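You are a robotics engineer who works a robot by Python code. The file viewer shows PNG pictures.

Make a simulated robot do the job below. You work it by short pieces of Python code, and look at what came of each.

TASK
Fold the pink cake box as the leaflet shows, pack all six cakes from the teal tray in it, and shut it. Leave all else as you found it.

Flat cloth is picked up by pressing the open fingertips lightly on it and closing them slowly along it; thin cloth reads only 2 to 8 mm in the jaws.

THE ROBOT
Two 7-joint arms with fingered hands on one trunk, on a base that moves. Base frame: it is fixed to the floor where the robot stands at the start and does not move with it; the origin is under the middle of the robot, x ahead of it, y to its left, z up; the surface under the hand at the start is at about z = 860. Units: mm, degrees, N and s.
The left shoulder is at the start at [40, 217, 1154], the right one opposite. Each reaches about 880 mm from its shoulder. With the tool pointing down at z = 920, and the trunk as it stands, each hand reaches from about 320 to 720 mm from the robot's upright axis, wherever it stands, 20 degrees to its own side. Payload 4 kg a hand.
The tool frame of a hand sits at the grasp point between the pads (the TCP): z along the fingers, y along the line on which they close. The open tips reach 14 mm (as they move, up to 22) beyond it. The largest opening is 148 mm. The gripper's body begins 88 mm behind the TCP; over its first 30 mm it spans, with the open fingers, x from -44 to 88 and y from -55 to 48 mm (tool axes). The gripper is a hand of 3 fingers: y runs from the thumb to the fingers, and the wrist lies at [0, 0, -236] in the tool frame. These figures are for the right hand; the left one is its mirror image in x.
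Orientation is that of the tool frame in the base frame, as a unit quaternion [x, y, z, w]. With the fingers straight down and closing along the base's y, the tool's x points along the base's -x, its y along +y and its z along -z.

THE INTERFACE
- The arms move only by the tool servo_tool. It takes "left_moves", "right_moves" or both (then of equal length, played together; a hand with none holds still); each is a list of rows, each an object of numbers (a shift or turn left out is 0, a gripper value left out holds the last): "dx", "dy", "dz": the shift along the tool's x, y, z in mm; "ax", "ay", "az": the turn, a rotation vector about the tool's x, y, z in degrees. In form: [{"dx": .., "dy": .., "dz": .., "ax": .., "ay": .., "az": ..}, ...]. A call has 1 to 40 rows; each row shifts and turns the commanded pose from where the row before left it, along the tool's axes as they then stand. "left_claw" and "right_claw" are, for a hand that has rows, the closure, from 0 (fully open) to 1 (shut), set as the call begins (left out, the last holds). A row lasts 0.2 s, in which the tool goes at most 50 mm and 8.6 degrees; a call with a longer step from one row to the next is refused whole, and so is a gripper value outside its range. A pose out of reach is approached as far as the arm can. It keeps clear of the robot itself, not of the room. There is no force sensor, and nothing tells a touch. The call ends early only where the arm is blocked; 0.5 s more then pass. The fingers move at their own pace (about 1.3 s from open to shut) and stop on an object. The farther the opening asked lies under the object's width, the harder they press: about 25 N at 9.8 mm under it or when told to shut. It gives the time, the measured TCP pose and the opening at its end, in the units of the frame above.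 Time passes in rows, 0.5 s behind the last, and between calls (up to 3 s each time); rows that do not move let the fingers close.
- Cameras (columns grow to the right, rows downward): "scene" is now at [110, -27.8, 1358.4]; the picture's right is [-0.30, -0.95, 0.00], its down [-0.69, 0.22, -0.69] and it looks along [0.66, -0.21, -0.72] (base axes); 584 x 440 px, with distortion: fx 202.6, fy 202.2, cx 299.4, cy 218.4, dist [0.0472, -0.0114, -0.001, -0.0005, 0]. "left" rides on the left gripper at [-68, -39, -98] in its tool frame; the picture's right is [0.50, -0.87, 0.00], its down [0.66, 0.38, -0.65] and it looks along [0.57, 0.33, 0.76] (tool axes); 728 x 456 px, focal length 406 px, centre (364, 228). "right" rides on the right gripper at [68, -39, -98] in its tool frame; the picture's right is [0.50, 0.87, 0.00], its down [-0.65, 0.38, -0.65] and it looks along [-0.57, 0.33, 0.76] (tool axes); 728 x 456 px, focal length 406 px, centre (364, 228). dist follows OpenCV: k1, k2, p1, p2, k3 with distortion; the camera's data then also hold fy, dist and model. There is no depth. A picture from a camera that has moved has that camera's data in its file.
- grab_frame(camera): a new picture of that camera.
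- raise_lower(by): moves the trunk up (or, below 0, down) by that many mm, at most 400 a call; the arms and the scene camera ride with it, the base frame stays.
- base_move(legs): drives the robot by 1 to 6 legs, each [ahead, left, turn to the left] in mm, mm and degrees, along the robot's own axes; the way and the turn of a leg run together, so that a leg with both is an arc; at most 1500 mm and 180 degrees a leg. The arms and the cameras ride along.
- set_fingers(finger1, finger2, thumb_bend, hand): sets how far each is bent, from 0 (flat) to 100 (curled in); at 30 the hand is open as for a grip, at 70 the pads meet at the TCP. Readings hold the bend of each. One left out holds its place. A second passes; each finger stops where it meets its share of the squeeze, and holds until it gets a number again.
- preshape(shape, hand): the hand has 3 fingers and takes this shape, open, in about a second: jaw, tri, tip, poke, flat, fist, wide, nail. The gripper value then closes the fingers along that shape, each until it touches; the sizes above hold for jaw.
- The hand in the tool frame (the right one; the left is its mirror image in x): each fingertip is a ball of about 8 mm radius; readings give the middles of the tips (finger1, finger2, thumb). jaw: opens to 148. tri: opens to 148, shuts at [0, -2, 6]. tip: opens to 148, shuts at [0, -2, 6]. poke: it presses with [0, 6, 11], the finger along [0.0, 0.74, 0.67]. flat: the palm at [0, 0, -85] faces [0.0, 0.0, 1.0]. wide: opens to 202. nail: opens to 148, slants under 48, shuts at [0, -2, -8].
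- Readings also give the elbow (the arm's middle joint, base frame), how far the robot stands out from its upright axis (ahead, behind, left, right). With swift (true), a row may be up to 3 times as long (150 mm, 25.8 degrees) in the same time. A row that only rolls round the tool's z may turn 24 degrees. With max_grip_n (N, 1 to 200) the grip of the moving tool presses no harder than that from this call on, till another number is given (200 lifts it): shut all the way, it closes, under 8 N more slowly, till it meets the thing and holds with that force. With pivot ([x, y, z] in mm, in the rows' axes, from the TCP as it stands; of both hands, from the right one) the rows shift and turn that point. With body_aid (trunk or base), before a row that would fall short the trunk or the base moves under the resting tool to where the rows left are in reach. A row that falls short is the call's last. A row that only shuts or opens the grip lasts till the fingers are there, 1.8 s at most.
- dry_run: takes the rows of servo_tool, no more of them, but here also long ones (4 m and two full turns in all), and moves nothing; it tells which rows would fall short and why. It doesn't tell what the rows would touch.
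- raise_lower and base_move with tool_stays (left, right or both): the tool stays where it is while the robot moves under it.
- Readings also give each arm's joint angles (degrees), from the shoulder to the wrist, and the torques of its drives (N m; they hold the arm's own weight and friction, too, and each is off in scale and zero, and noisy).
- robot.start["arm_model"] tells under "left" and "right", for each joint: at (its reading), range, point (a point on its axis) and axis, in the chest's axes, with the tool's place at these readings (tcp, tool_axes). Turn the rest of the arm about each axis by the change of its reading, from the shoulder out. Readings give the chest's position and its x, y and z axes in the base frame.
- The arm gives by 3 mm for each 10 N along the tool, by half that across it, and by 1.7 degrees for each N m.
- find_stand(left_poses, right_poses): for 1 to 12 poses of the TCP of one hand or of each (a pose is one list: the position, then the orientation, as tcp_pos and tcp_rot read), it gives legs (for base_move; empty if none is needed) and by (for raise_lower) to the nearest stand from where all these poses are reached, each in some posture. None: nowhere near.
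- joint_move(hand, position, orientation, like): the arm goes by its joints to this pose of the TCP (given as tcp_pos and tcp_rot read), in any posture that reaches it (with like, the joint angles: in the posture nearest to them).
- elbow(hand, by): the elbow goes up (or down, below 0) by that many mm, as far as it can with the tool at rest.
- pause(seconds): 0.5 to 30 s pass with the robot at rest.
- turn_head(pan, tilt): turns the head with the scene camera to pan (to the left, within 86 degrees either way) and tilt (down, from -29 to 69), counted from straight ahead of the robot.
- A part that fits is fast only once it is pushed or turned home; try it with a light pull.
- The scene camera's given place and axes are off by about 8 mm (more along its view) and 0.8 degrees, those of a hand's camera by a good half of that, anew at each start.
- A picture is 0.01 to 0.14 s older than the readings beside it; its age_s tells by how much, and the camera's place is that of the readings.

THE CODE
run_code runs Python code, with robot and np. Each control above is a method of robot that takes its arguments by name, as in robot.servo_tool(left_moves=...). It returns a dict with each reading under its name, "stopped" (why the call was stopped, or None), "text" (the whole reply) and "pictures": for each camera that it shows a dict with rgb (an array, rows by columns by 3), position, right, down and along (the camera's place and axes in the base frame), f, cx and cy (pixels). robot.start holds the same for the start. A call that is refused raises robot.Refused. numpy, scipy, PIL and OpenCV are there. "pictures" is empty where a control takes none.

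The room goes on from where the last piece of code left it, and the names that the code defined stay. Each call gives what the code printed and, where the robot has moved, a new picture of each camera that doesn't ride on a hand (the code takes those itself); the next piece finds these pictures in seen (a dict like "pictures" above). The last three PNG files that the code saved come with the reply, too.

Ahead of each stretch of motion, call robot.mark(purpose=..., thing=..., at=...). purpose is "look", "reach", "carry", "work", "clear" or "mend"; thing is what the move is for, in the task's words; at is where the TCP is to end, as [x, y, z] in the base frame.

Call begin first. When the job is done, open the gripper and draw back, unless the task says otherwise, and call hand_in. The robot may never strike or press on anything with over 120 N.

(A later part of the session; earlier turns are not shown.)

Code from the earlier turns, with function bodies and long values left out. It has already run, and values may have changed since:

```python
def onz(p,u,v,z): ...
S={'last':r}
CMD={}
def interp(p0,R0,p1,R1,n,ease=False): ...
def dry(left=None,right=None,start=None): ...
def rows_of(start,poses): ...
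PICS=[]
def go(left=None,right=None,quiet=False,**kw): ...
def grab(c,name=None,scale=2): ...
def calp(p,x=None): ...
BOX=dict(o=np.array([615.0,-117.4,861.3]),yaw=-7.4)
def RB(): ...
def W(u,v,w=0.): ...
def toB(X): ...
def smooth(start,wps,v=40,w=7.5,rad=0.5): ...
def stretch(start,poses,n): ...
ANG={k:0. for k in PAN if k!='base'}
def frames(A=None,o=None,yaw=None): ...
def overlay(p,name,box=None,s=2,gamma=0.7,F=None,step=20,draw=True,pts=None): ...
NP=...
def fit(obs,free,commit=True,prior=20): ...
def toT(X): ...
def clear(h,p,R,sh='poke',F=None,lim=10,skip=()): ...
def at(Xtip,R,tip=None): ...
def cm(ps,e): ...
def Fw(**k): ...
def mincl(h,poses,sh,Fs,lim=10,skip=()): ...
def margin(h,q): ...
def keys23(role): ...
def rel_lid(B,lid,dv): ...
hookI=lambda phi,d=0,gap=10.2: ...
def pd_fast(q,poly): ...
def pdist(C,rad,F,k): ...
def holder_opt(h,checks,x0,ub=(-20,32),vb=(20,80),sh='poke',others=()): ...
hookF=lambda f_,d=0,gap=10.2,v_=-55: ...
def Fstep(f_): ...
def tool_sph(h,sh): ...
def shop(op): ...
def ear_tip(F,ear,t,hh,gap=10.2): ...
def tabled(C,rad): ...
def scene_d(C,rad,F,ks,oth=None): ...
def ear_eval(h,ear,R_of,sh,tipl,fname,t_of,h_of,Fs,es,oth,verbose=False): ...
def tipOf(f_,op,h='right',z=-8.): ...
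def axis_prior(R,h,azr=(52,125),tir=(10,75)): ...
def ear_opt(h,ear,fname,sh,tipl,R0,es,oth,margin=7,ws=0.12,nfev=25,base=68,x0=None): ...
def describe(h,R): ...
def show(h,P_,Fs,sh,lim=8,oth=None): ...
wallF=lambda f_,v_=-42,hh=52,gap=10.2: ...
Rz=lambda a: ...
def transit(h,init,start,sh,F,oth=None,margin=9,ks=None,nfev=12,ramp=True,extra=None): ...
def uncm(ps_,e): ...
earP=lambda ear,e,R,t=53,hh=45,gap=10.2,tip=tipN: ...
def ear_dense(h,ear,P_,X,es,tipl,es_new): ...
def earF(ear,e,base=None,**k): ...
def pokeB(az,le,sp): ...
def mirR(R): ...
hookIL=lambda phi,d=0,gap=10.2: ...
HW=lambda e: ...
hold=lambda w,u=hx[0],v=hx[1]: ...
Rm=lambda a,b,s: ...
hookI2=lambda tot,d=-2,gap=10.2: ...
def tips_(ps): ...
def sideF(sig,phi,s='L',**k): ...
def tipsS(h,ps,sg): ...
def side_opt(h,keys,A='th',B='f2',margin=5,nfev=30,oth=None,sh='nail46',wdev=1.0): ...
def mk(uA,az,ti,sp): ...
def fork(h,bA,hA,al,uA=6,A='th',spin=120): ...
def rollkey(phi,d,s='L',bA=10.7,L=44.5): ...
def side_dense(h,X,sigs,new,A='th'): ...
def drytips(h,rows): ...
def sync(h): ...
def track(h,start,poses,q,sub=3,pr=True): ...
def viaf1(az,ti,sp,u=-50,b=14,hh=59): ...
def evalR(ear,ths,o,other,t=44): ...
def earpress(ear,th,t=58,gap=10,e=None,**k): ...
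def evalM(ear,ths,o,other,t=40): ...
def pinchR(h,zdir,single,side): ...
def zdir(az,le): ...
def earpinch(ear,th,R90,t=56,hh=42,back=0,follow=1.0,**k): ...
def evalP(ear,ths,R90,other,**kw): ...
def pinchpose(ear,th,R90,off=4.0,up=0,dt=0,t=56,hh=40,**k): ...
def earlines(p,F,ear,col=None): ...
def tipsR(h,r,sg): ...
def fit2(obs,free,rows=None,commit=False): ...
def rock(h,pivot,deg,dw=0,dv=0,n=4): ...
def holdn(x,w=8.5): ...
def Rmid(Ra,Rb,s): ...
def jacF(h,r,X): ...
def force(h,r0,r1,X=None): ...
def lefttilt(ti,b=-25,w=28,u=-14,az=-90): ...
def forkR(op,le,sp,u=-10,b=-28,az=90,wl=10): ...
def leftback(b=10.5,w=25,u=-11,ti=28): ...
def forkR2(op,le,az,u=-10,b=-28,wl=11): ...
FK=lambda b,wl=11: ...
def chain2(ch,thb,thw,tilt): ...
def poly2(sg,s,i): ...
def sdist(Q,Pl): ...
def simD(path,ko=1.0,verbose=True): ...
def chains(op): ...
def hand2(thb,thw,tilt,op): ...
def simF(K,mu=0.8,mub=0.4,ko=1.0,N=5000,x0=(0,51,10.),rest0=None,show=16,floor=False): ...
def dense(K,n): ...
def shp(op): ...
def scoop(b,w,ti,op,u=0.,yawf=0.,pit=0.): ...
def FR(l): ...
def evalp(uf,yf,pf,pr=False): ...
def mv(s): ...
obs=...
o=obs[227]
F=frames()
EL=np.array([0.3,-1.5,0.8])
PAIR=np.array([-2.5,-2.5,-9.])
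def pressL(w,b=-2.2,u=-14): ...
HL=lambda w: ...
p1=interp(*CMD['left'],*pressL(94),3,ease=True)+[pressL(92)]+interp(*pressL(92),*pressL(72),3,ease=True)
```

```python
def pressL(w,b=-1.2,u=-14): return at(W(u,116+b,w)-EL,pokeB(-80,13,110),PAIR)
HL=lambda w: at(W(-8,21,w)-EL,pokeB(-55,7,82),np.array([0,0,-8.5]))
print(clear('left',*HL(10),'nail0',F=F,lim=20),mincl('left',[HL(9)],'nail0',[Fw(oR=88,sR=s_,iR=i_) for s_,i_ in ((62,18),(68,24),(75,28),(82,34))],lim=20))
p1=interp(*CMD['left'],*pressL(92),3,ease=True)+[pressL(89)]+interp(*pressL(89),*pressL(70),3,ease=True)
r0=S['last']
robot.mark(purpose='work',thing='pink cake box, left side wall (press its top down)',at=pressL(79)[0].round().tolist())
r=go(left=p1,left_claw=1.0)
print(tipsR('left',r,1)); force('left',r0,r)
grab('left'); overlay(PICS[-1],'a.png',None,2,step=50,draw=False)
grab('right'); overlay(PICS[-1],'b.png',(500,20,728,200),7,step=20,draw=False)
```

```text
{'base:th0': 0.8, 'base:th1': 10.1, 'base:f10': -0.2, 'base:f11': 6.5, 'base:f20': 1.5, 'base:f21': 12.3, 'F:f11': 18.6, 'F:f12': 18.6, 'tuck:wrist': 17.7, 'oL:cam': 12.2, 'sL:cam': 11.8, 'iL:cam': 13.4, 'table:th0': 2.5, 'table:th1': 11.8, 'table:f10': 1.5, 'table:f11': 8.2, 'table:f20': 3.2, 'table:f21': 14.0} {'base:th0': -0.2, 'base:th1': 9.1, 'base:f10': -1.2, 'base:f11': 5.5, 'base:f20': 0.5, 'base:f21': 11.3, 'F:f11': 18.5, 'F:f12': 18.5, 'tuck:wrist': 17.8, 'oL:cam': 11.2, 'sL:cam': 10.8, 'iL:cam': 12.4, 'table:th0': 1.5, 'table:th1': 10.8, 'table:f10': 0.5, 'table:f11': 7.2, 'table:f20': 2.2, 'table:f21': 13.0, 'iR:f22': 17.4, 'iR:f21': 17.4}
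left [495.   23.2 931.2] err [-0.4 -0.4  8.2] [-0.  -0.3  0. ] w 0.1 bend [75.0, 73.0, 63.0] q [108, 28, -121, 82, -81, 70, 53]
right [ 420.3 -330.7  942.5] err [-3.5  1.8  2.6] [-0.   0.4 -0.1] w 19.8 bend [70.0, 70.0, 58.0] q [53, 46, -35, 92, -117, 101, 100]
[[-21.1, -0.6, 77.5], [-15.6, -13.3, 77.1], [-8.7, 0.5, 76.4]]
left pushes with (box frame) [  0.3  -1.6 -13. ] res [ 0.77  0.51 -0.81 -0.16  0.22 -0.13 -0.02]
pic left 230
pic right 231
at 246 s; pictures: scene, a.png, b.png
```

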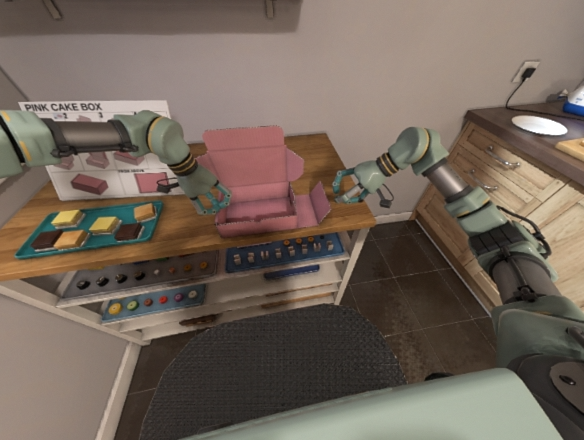

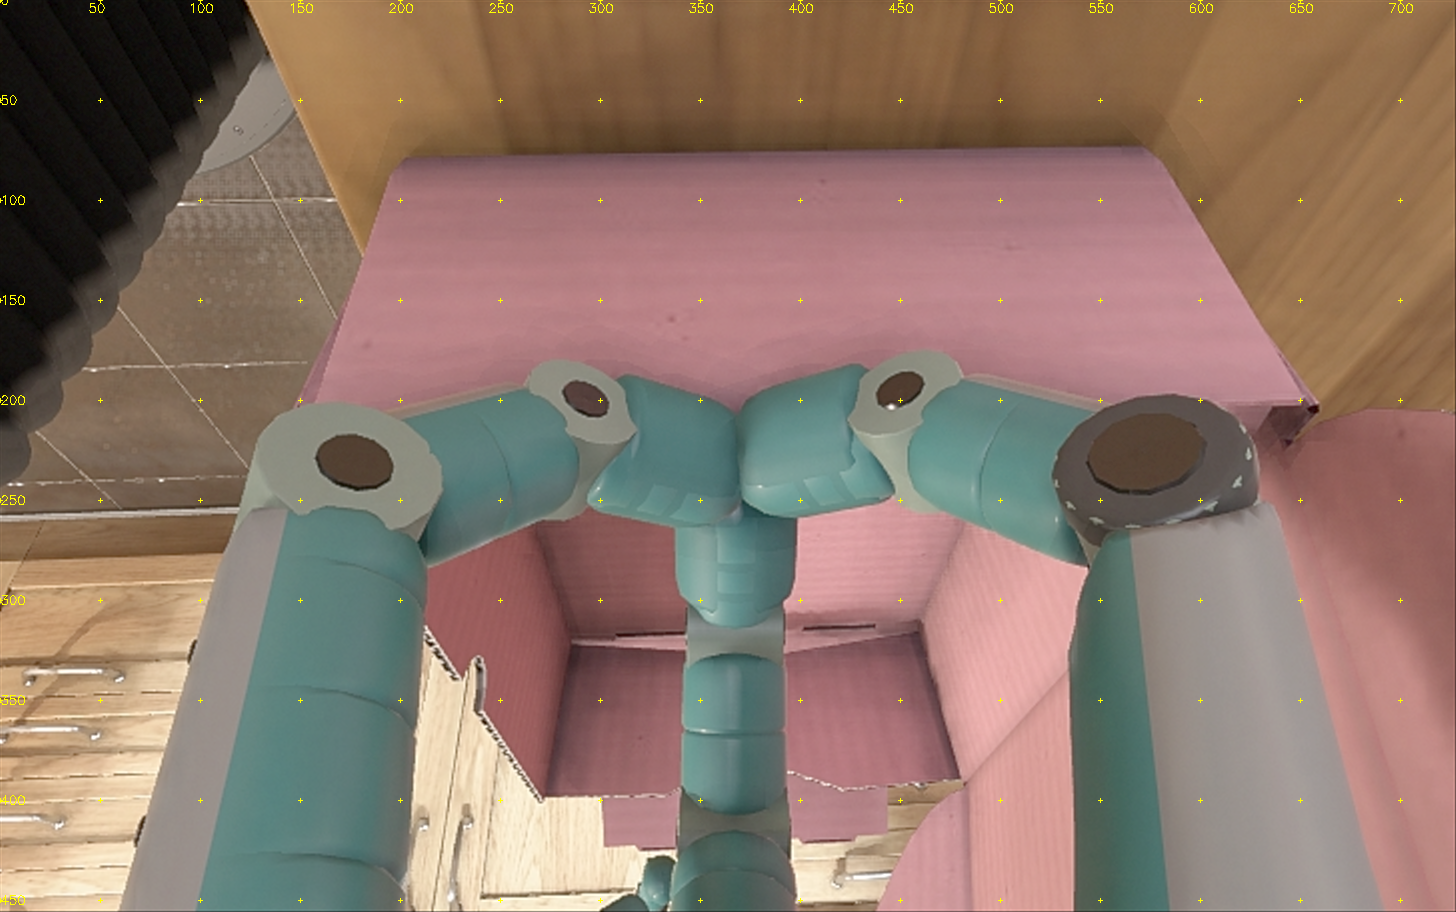

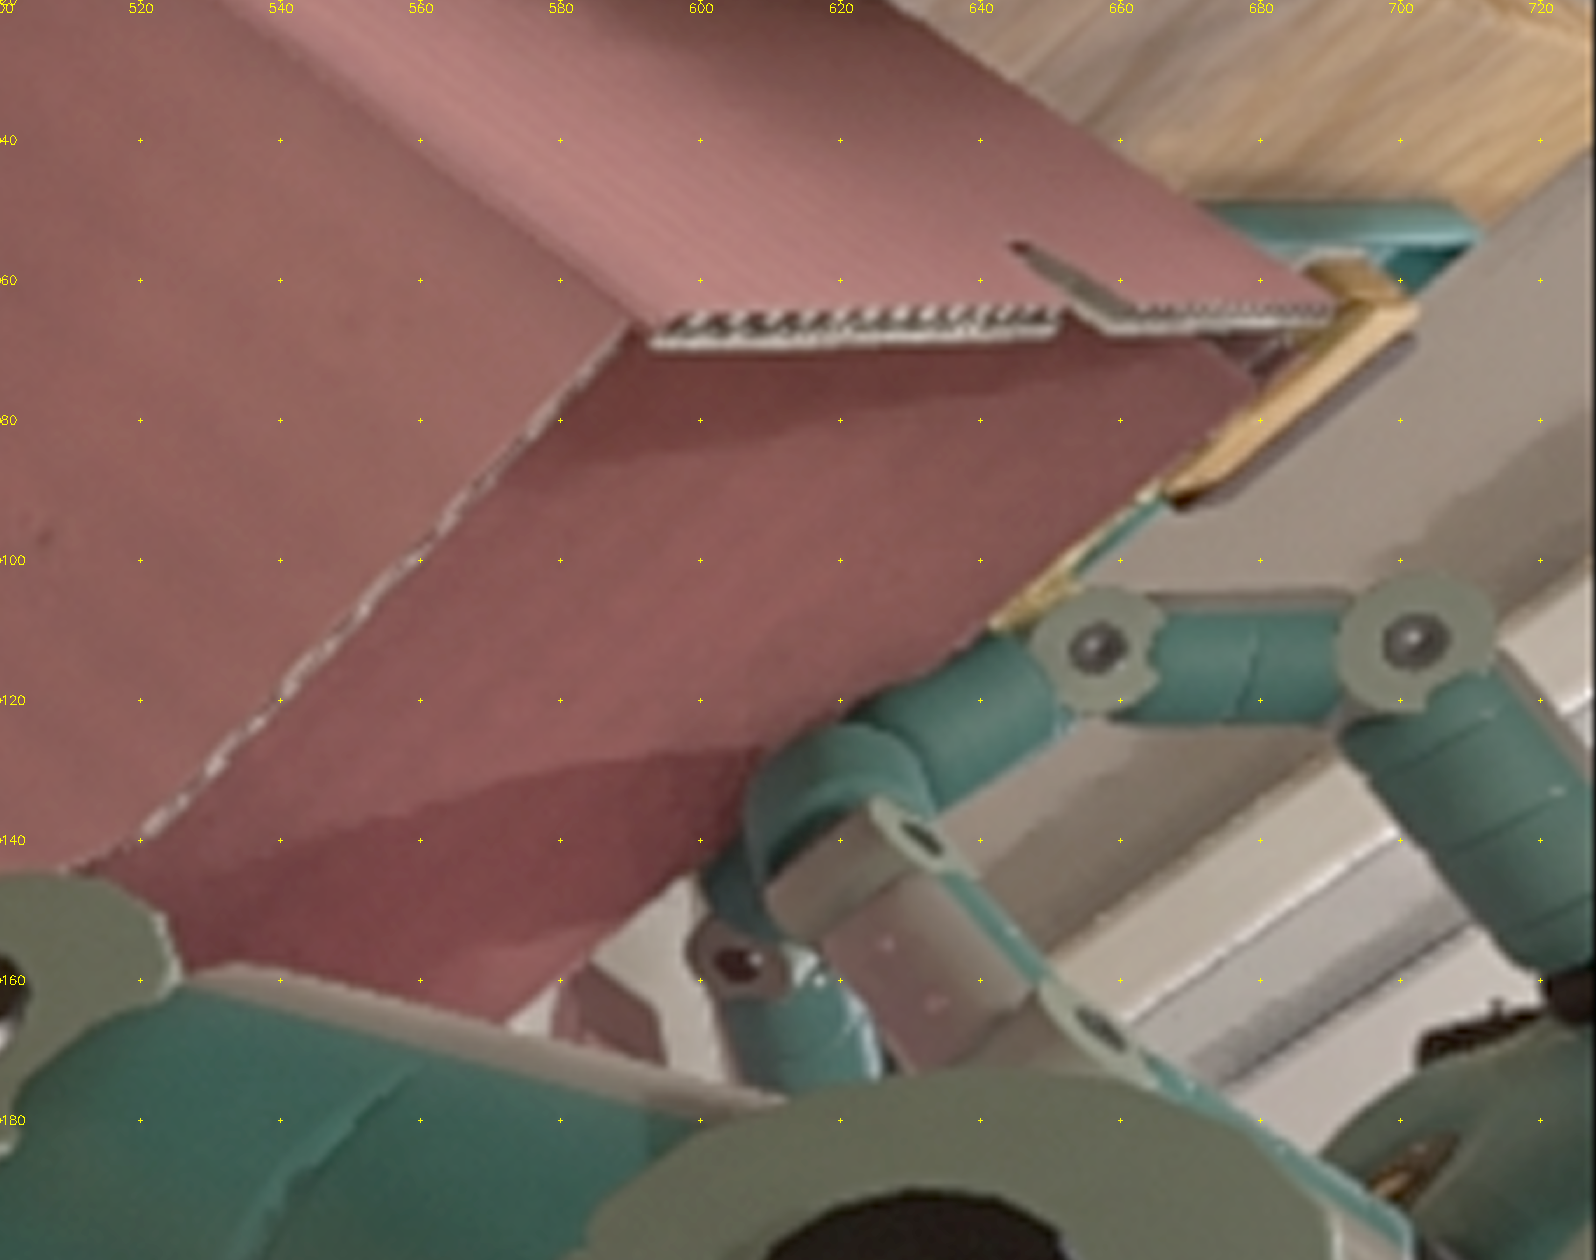

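```python
a=pressL(66); b_=pressL(92,b=-6)
init=smooth(b_,[(b_[0]+RB().apply([0,-35,4]),Rmid(b_[1],HL(0)[1],0.4),28),(HL(70)[0]+RB().apply([-4,12,0]),HL(0)[1],28),HL(18)+(22,)],v=28)
Lp=[a,a]+interp(*a,*b_,2)+transit('left',init,b_,'nail0',F,margin=10)+interp(*HL(18),*HL(2),3,ease=False)
ER=np.array([-2.5,1.0,2.3])
U0=-38
def SC(k): return cm(scoop(*k,u=np.interp(k[2] if k[0]<13 else 60,[5,20,45],(0,-18,U0)),yawf=np.interp(k[2] if k[0]<13 else 60,[5,20,45],(0,-5,-10)),pit=np.interp(k[2] if k[0]<13 else 60,[5,20,45],(8,9,4))),ER)
st=SC((146,18,42,20))
Rp=stretch(CMD['right'],interp(*CMD['right'],*st,6,ease=True),6)
Rp=[CMD['right']]*(len(Lp)-6)+Rp
print(mincl('right',[uncm(p_,ER) for p_ in Rp],shp(20),F,lim=15))
robot.mark(purpose='reach',thing='pink cake box floor (to hold it down) and right inner wall',at=HL(9)[0].round().tolist())
r=go(left=Lp,right=Rp)
print(tipsR('left',r,1)); print(tipsR('right',r,-1)); force('left',r0,r)
grab('left'); overlay(PICS[-1],'a.png',None,2,step=50)
grab('right'); overlay(PICS[-1],'b.png',None,2,step=50)
```

```text
rows 7 max 25 2.6 {}
{'iR:f10': 5.5, 'iR:f11': 5.5, 'table:th0': 4.6, 'table:th1': 4.6, 'table:th2': 13.2}
left [490.8 -67.4 861.3] err [-0.3 -1.5  6.7] [ 0.1 -0.2  0. ] w 0.1 bend [76.0, 75.0, 64.0] q [103, 12, -125, 76, -86, 65, 64]
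right [ 431.5 -325.3  884.6] err [-1.1  0.9  1. ] [-0.   0.2 -0.5] w 19.7 bend [70.0, 70.0, 58.0] q [48, 44, -36, 88, -118, 95, 98]
[[-13.8, -92.9, 7.8], [-6.4, -101.3, 9.4], [-2.5, -90.7, 8.2]]
[[-49.5, 123.1, 34.3], [-18.8, 129.1, 36.9], [-36.8, 145.4, 16.5]]
left pushes with (box frame) [  4.4   0.1 -12.7] res [ 0.63  0.96 -0.35  0.62  0.06 -0.14 -0.02]
pic left 232
pic right 233
at 250 s; pictures: scene, a.png, b.png
```

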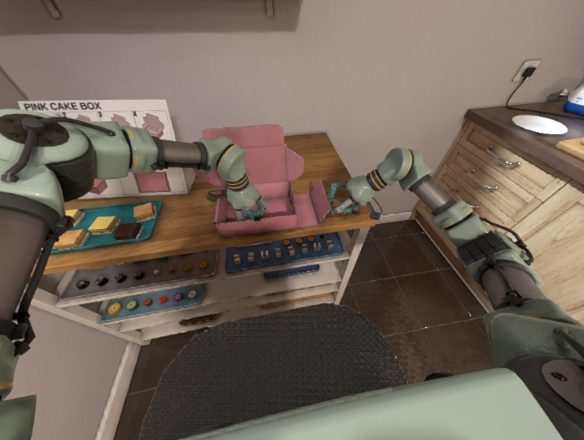

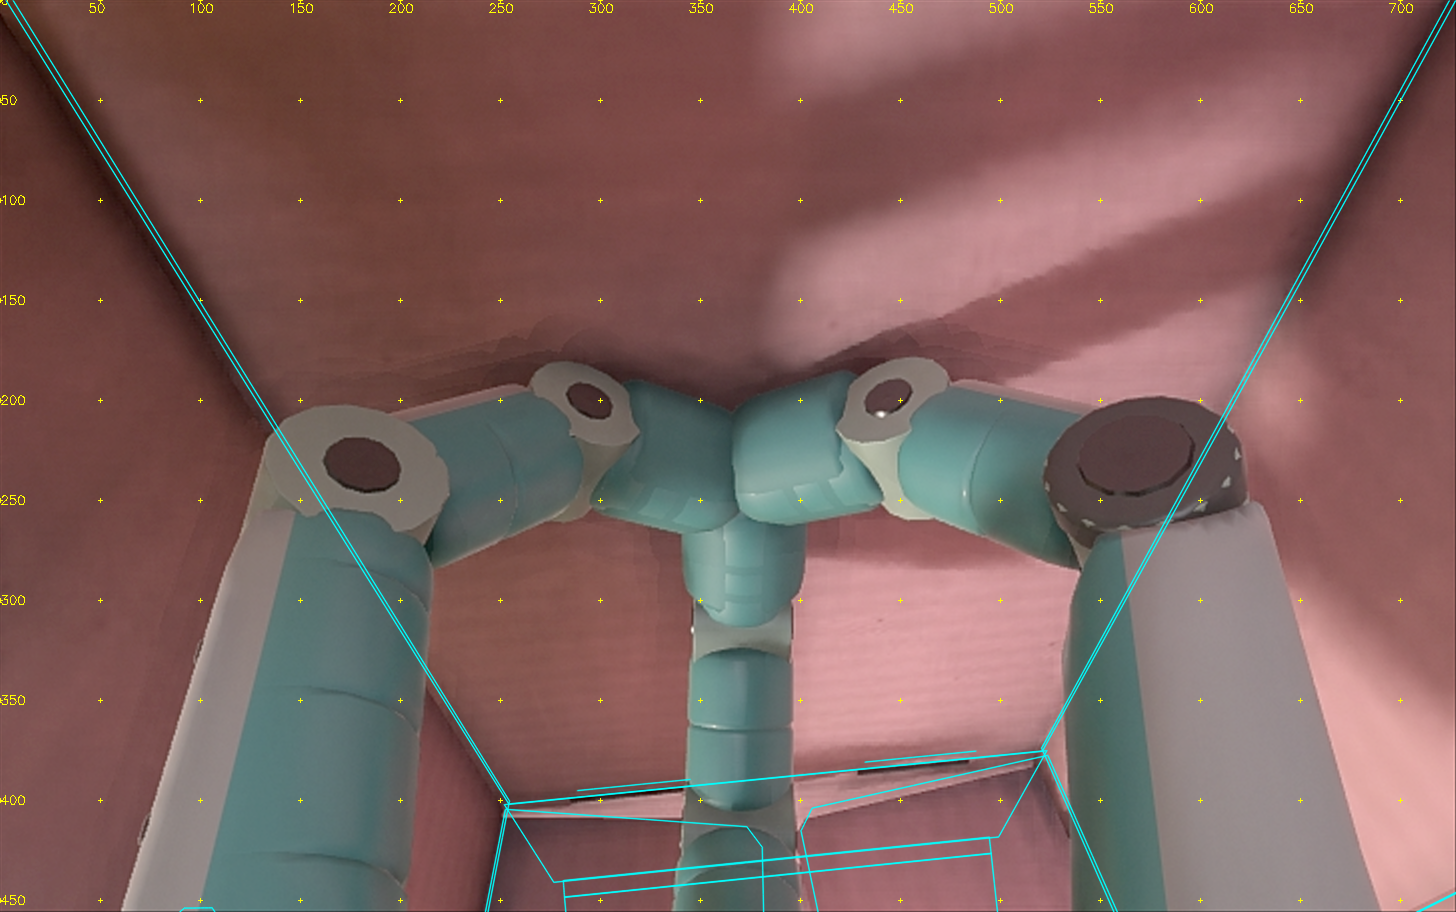

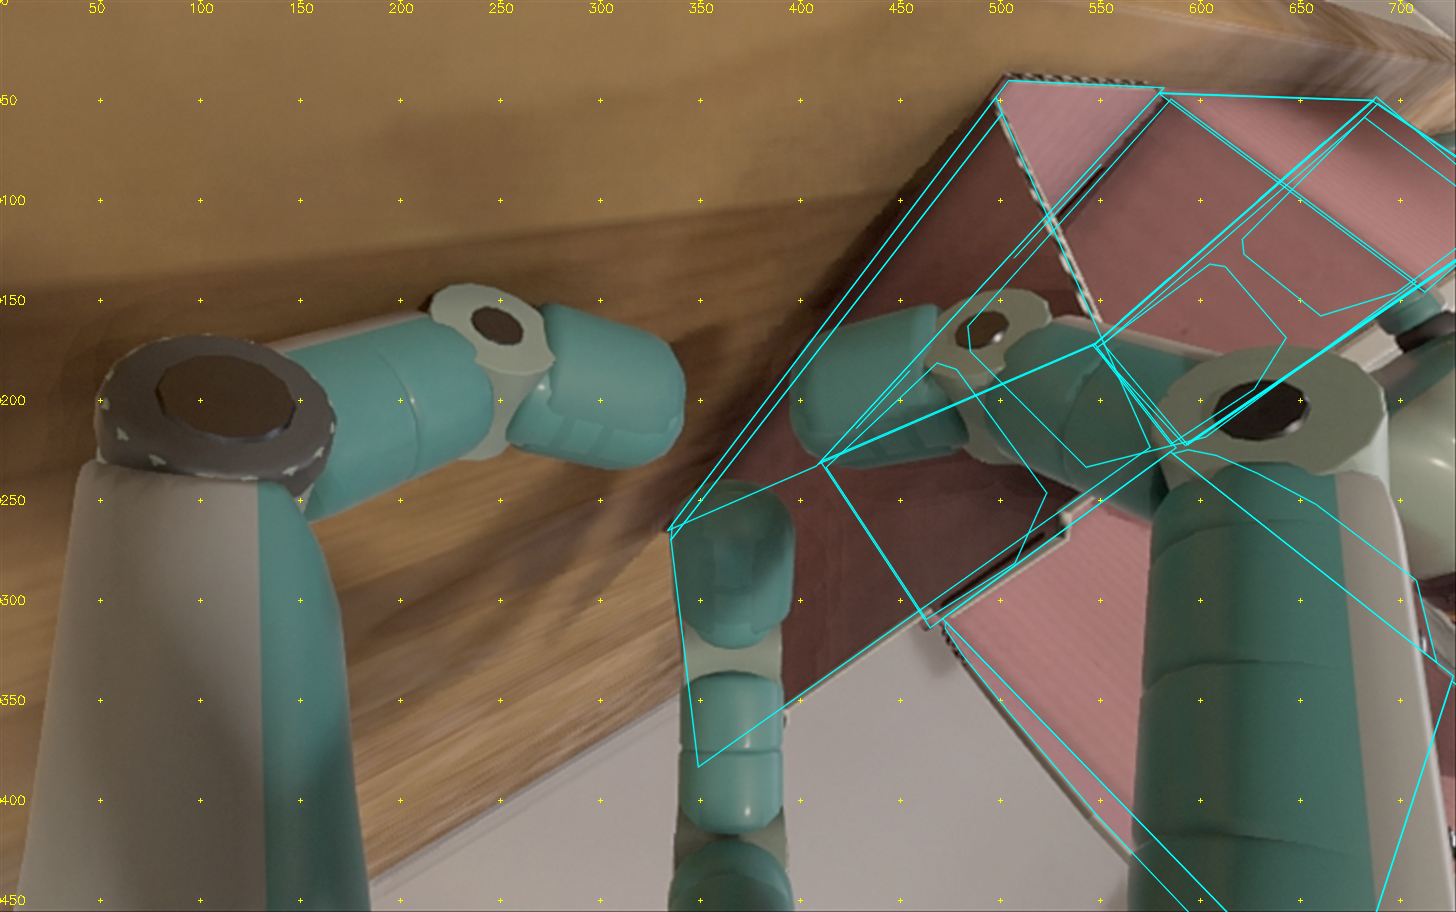

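```python
ER=np.array([-1.3,0.9,1.2])
def SC(k):
    b,w,ti,op=k
    if b>13: u=np.interp(b,[24,44,125,146],[-38,-33,-33,-38]); y=np.interp(b,[24,44,125,146],[-10,-3,-3,-10]); p=np.interp(b,[24,44,125,146],[4,1,1,4])
    else: u=np.interp(ti,[5,20,45],(0,-18,-38)); y=np.interp(ti,[5,20,45],(0,-5,-10)); p=np.interp(ti,[5,20,45],(8,9,4))
    return cm(scoop(b,w,ti,op,u=u,yawf=y,pit=p),ER)
K1=np.array([(146,17.5,42,20),(120,16,42,20),(101,18,44,20),(87,23.5,50,20),(74,30.5,60,20),(60,39.5,65,20),(44,49.5,65,20)],float)
ks1=dense(K1,16)[1:]
Rp=[SC(k) for k in ks1]
rr=rows_of(CMD['right'],Rp); print([round(np.linalg.norm([a['dx'],a['dy'],a['dz']])) for a in rr],max(np.linalg.norm([a['ax'],a['ay'],a['az']]) for a in rr))
print(mincl('right',[uncm(p_,ER) for p_ in Rp],shp(20),F,lim=10,skip=('iR','sR','oR')))
rr=dry(right=Rp)
if 'every row' in rr['text']:
    robot.mark(purpose='work',thing='pink cake box, right outer side wall (raise it)',at=Rp[-1][0].round().tolist())
    r=go(right=Rp); print(tipsR('right',r,-1))
    Fx=Fw(oR=57,sR=64,iR=20)
    grab('scene'); overlay(PICS[-1],'a.png',(200,130,380,260),8,F=Fx)
    grab('right'); overlay(PICS[-1],'b.png',None,2,step=50,F=Fx)
```

```text
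[8, 8, 8, 8, 8, 7, 7, 7, 7, 7, 7, 7, 7, 8, 8] 4.747110891791152
{'table:th0': 2.8, 'table:th1': 2.8, 'table:th2': 9.7}
every row is in reach
right fingertips at the last pose, as now bent (base frame): [[429.0, -229.0, 935.0], [460.0, -234.0, 936.0], [443.0, -243.0, 911.0]]
left [490.9 -67.4 861.3] err [-0.2 -1.5  6.7] [ 0.1 -0.2  0. ] w 0.1 bend [76.0, 75.0, 64.0] q [103, 12, -125, 76, -86, 65, 64]
right [ 445.8 -230.   925. ] err [-0.9 -1.2  2.1] [-0.1 -0.  -0.4] w 20.0 bend [70.0, 70.0, 58.0] q [46, 32, -29, 81, -105, 94, 90]
[[-47.7, 33.6, 75.0], [-16.4, 36.0, 75.9], [-32.5, 45.5, 50.4]]
pic scene 234
pic right 235
at 253 s; pictures: scene, a.png, b.png
```

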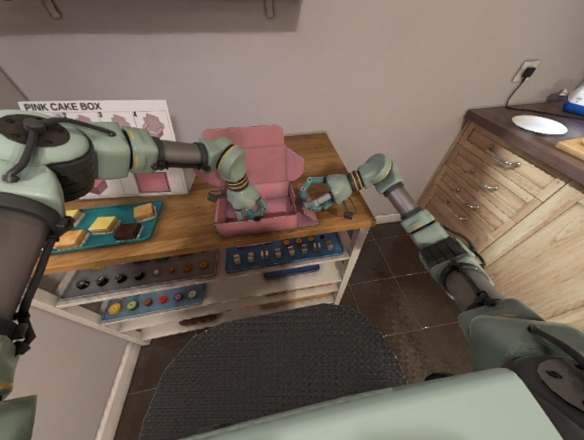

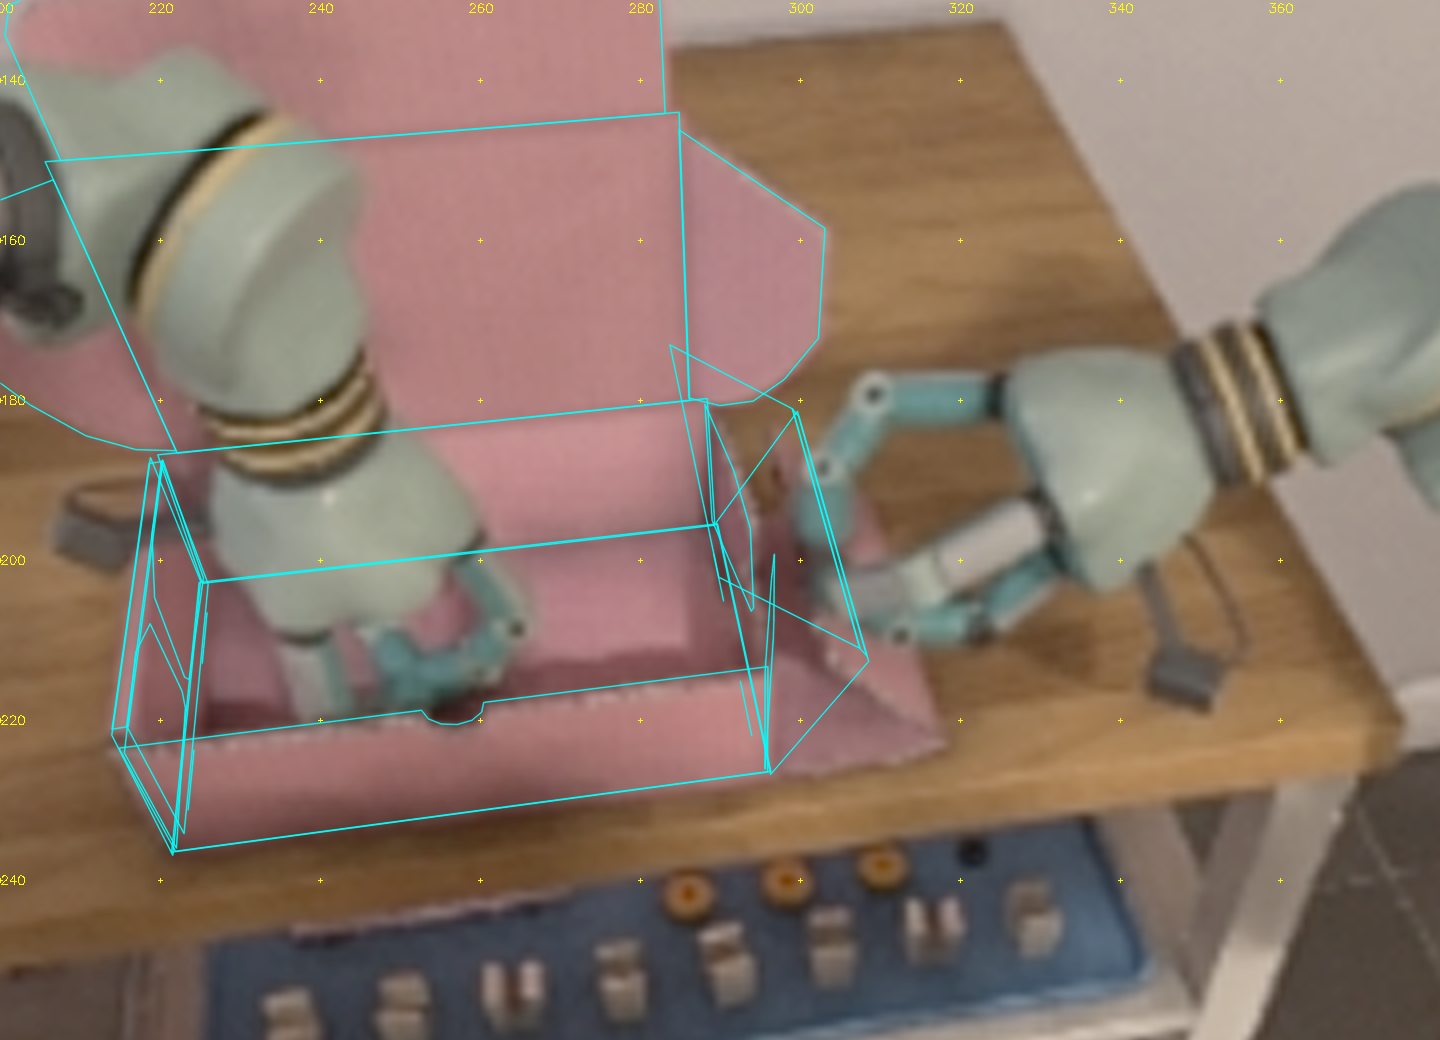

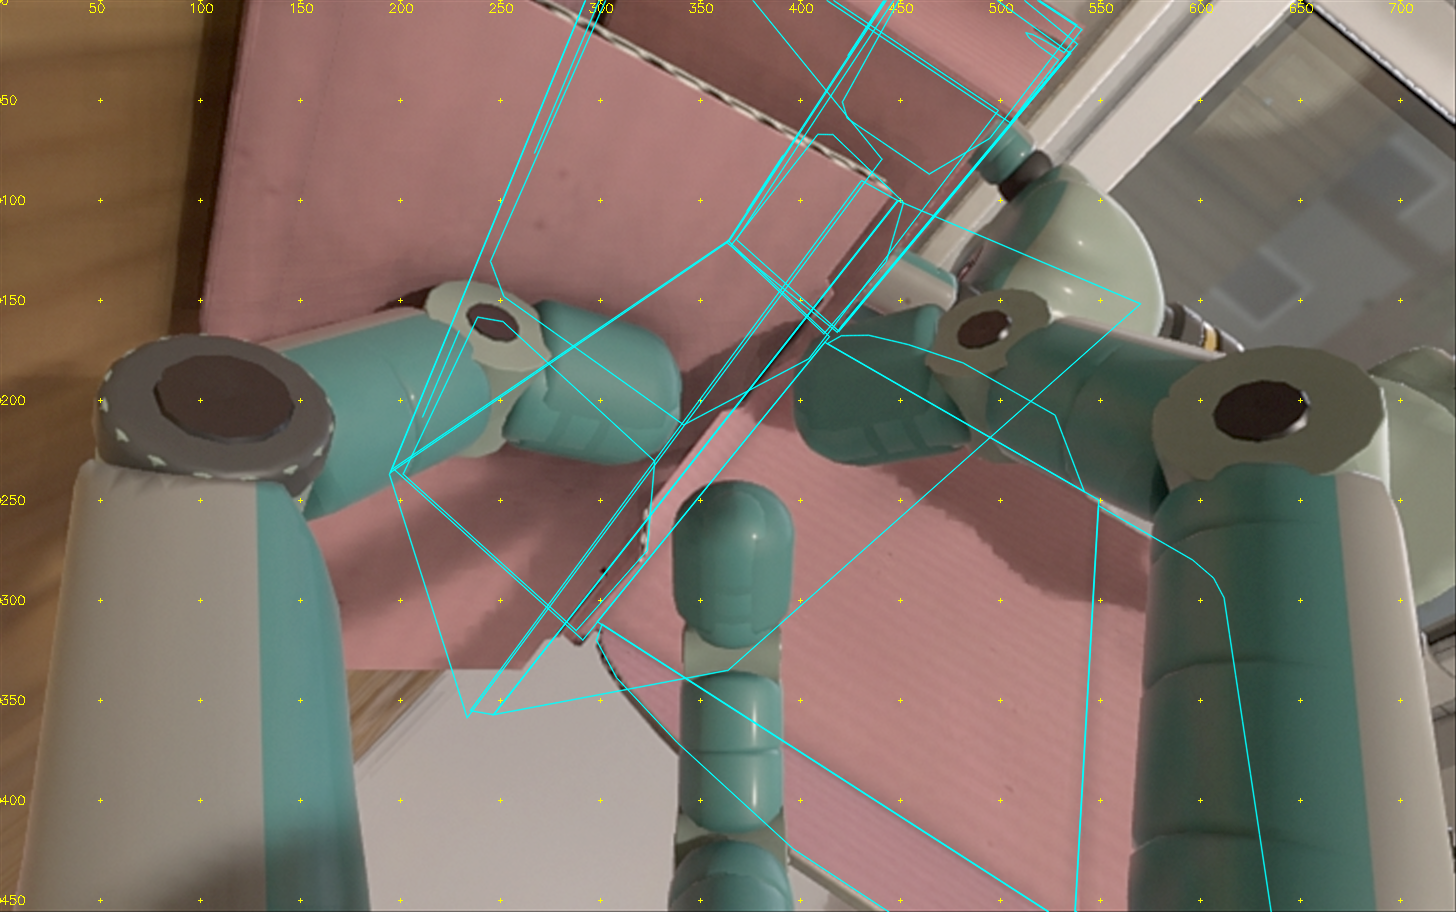

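```python
overlay(PICS[234],'a.png',(270,150,340,240),14,draw=False,step=5)
overlay(PICS[235],'b.png',(80,0,560,400),3,draw=False,step=20)
grab('left'); overlay(PICS[-1],'c.png',(220,350,560,456),5,draw=False,step=10)
```

```text
pic left 236
at 253 s; pictures: a.png, b.png, c.png
```

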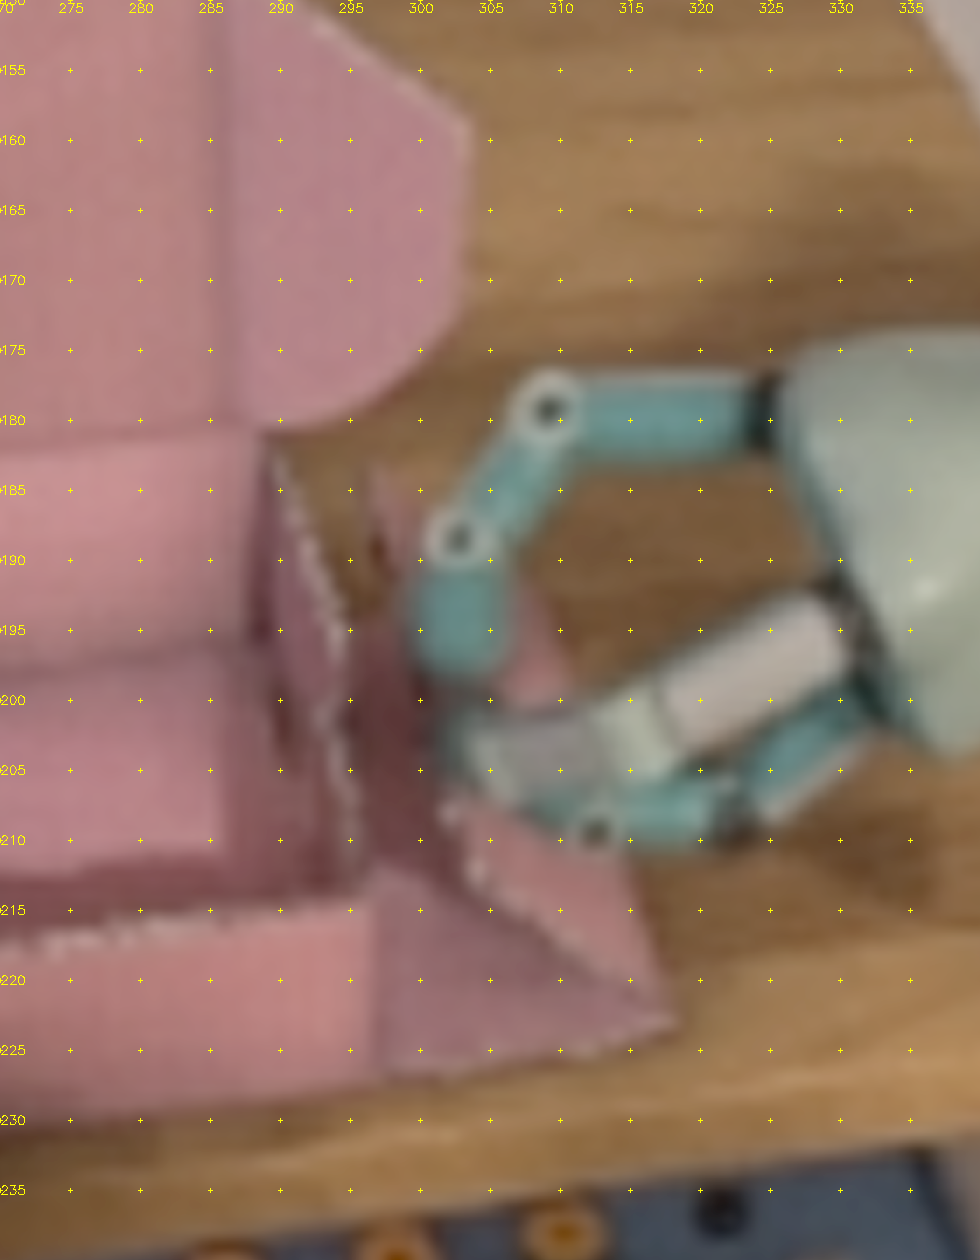

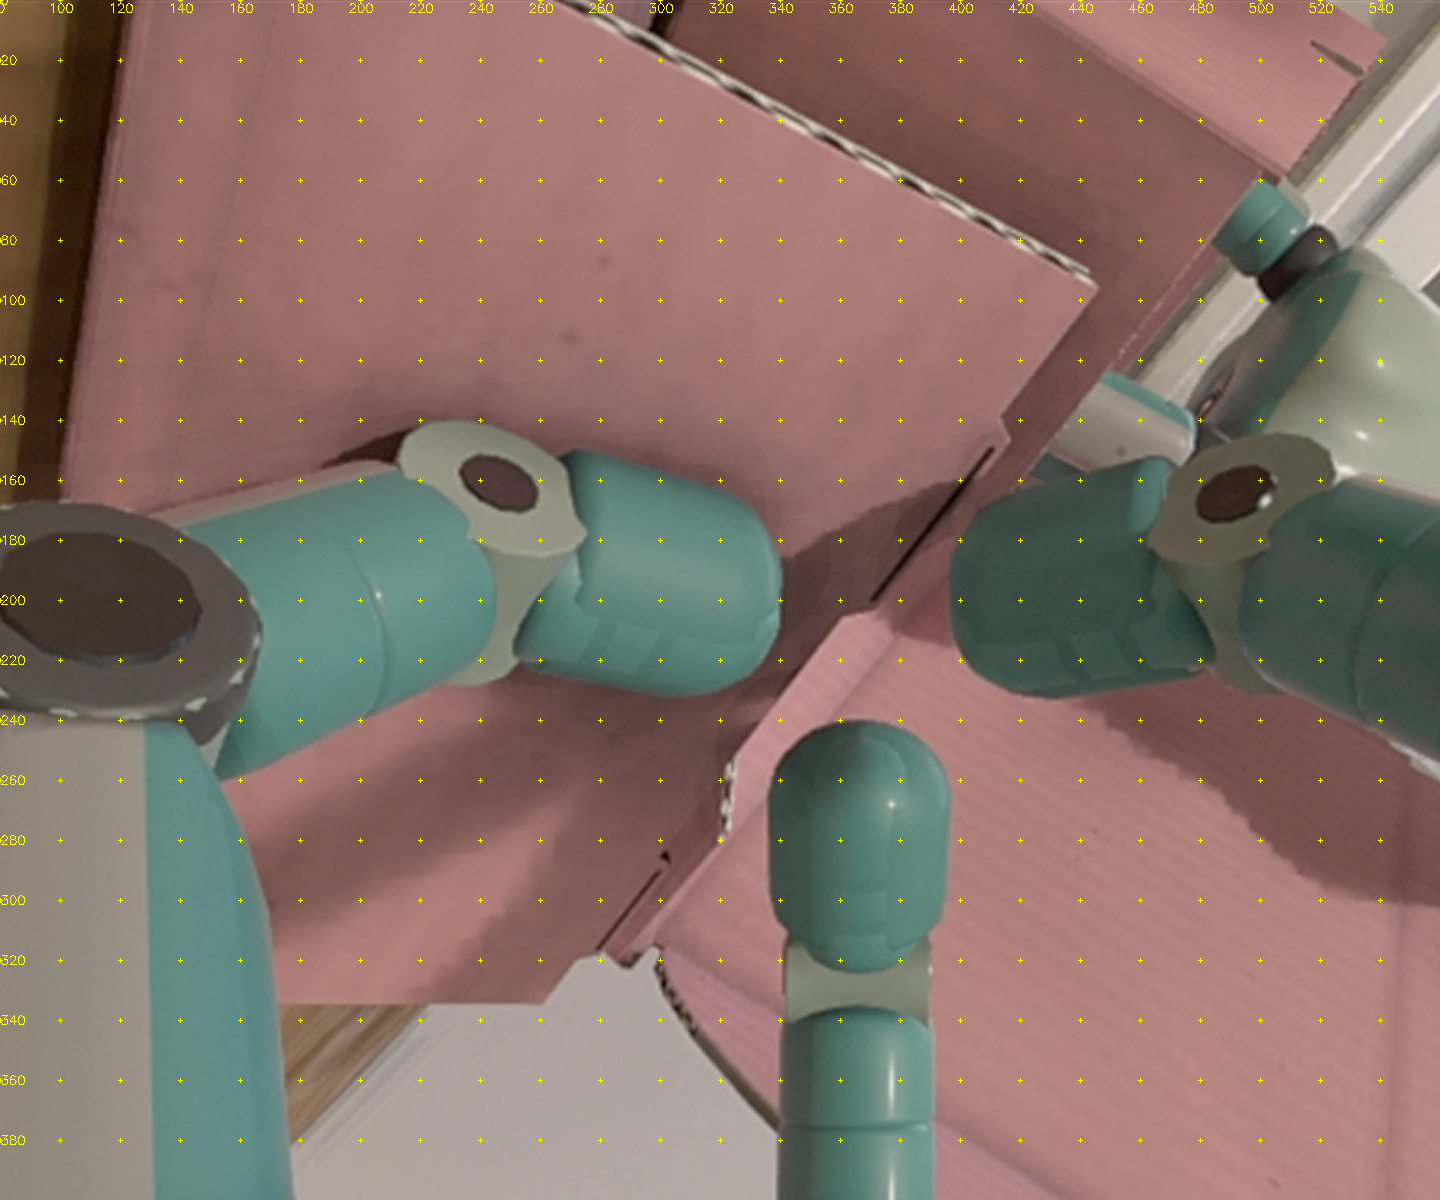

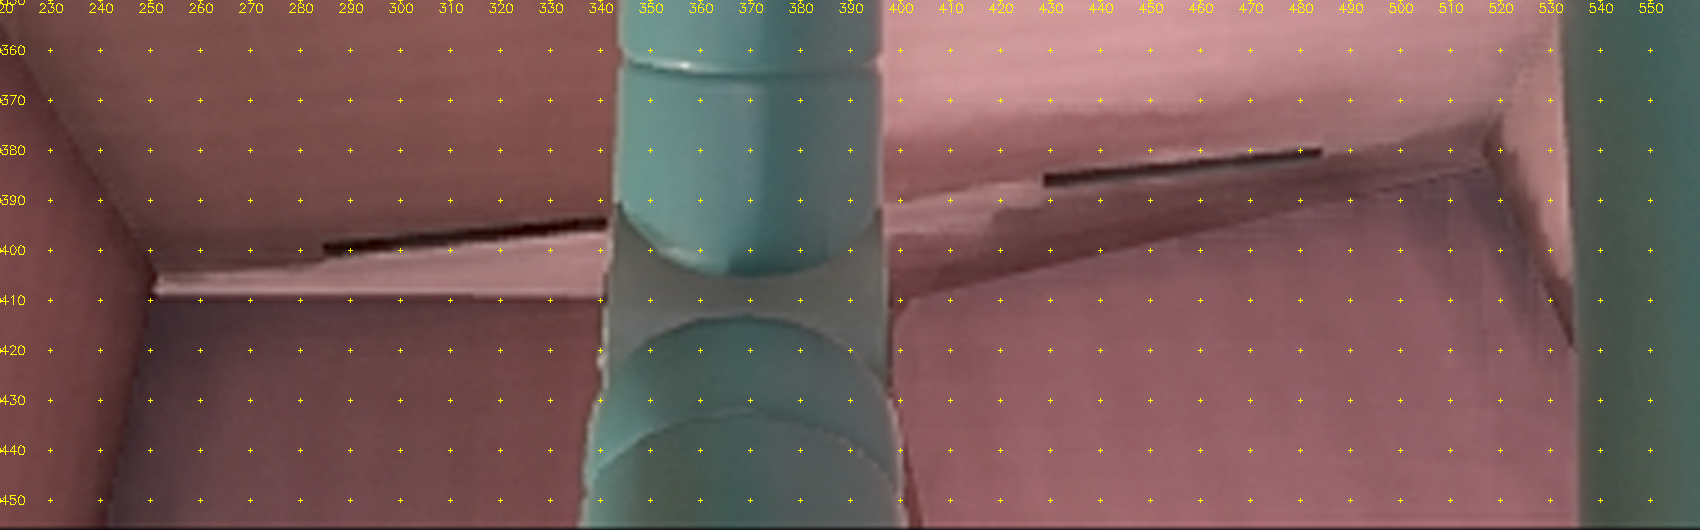

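```python
ANG.update(oR=5,sR=90,iR=33)
obs={236:{'sRFf':(284.5,399.8),'sRBf':(428.5,386),'sRBb':(484.5,380.3)},
 235:{('iR',-70.5,-258,-1.7):(446,95.5),('iR',70.5,-258,-1.7):(261,334),'FWr':(508.5,59),('B',144.5,-114.7):(290,322),('eFR',-141.5,-114):(502,57)},
 234:{'FWr':(296.3,214.2),'FWl':(214.3,224.5),('F',-76,114.7,-1.7):(220.5,237),'ROf':(318,223),('base',-76,-116):(297,226.7),'lidFR':(285.5,144.5),'Rfa':(303.5,158.5)}}
fit(obs,['x','y','yaw','oR','iR','fR','lid']);
overlay(PICS[235],'a.png',None,2,step=50); overlay(PICS[234],'b.png',(200,130,380,260),8)
```

```text
res [0.8, -1.2, 0.4, -1.3, 0.1, -1.2, 0.3, -0.6, -0.3, 0.4, -0.5, -0.2, 0.1, -0.4, -0.4, -1.9, 0.4, -0.7, 1.2, -0.7, 2.0, 0.1, 0.4, -0.6, 0.0, -0.1, -0.5, -0.1, 0.2, 0.2]
[494.5 -90.2 861.8] -7.31 {'F': np.float64(84.8), 'eFL': 90, 'eFR': np.float64(77.8), 'B': np.float64(85.7), 'eBL': 90, 'eBR': np.float64(83.4), 'lid': np.float64(14.8), 'fR': np.float64(36.5), 'oL': 89, 'sL': 88, 'iL': 92, 'oR': np.float64(6.6), 'sR': 90, 'iR': np.float64(38.4)}
at 253 s; pictures: a.png, b.png
```

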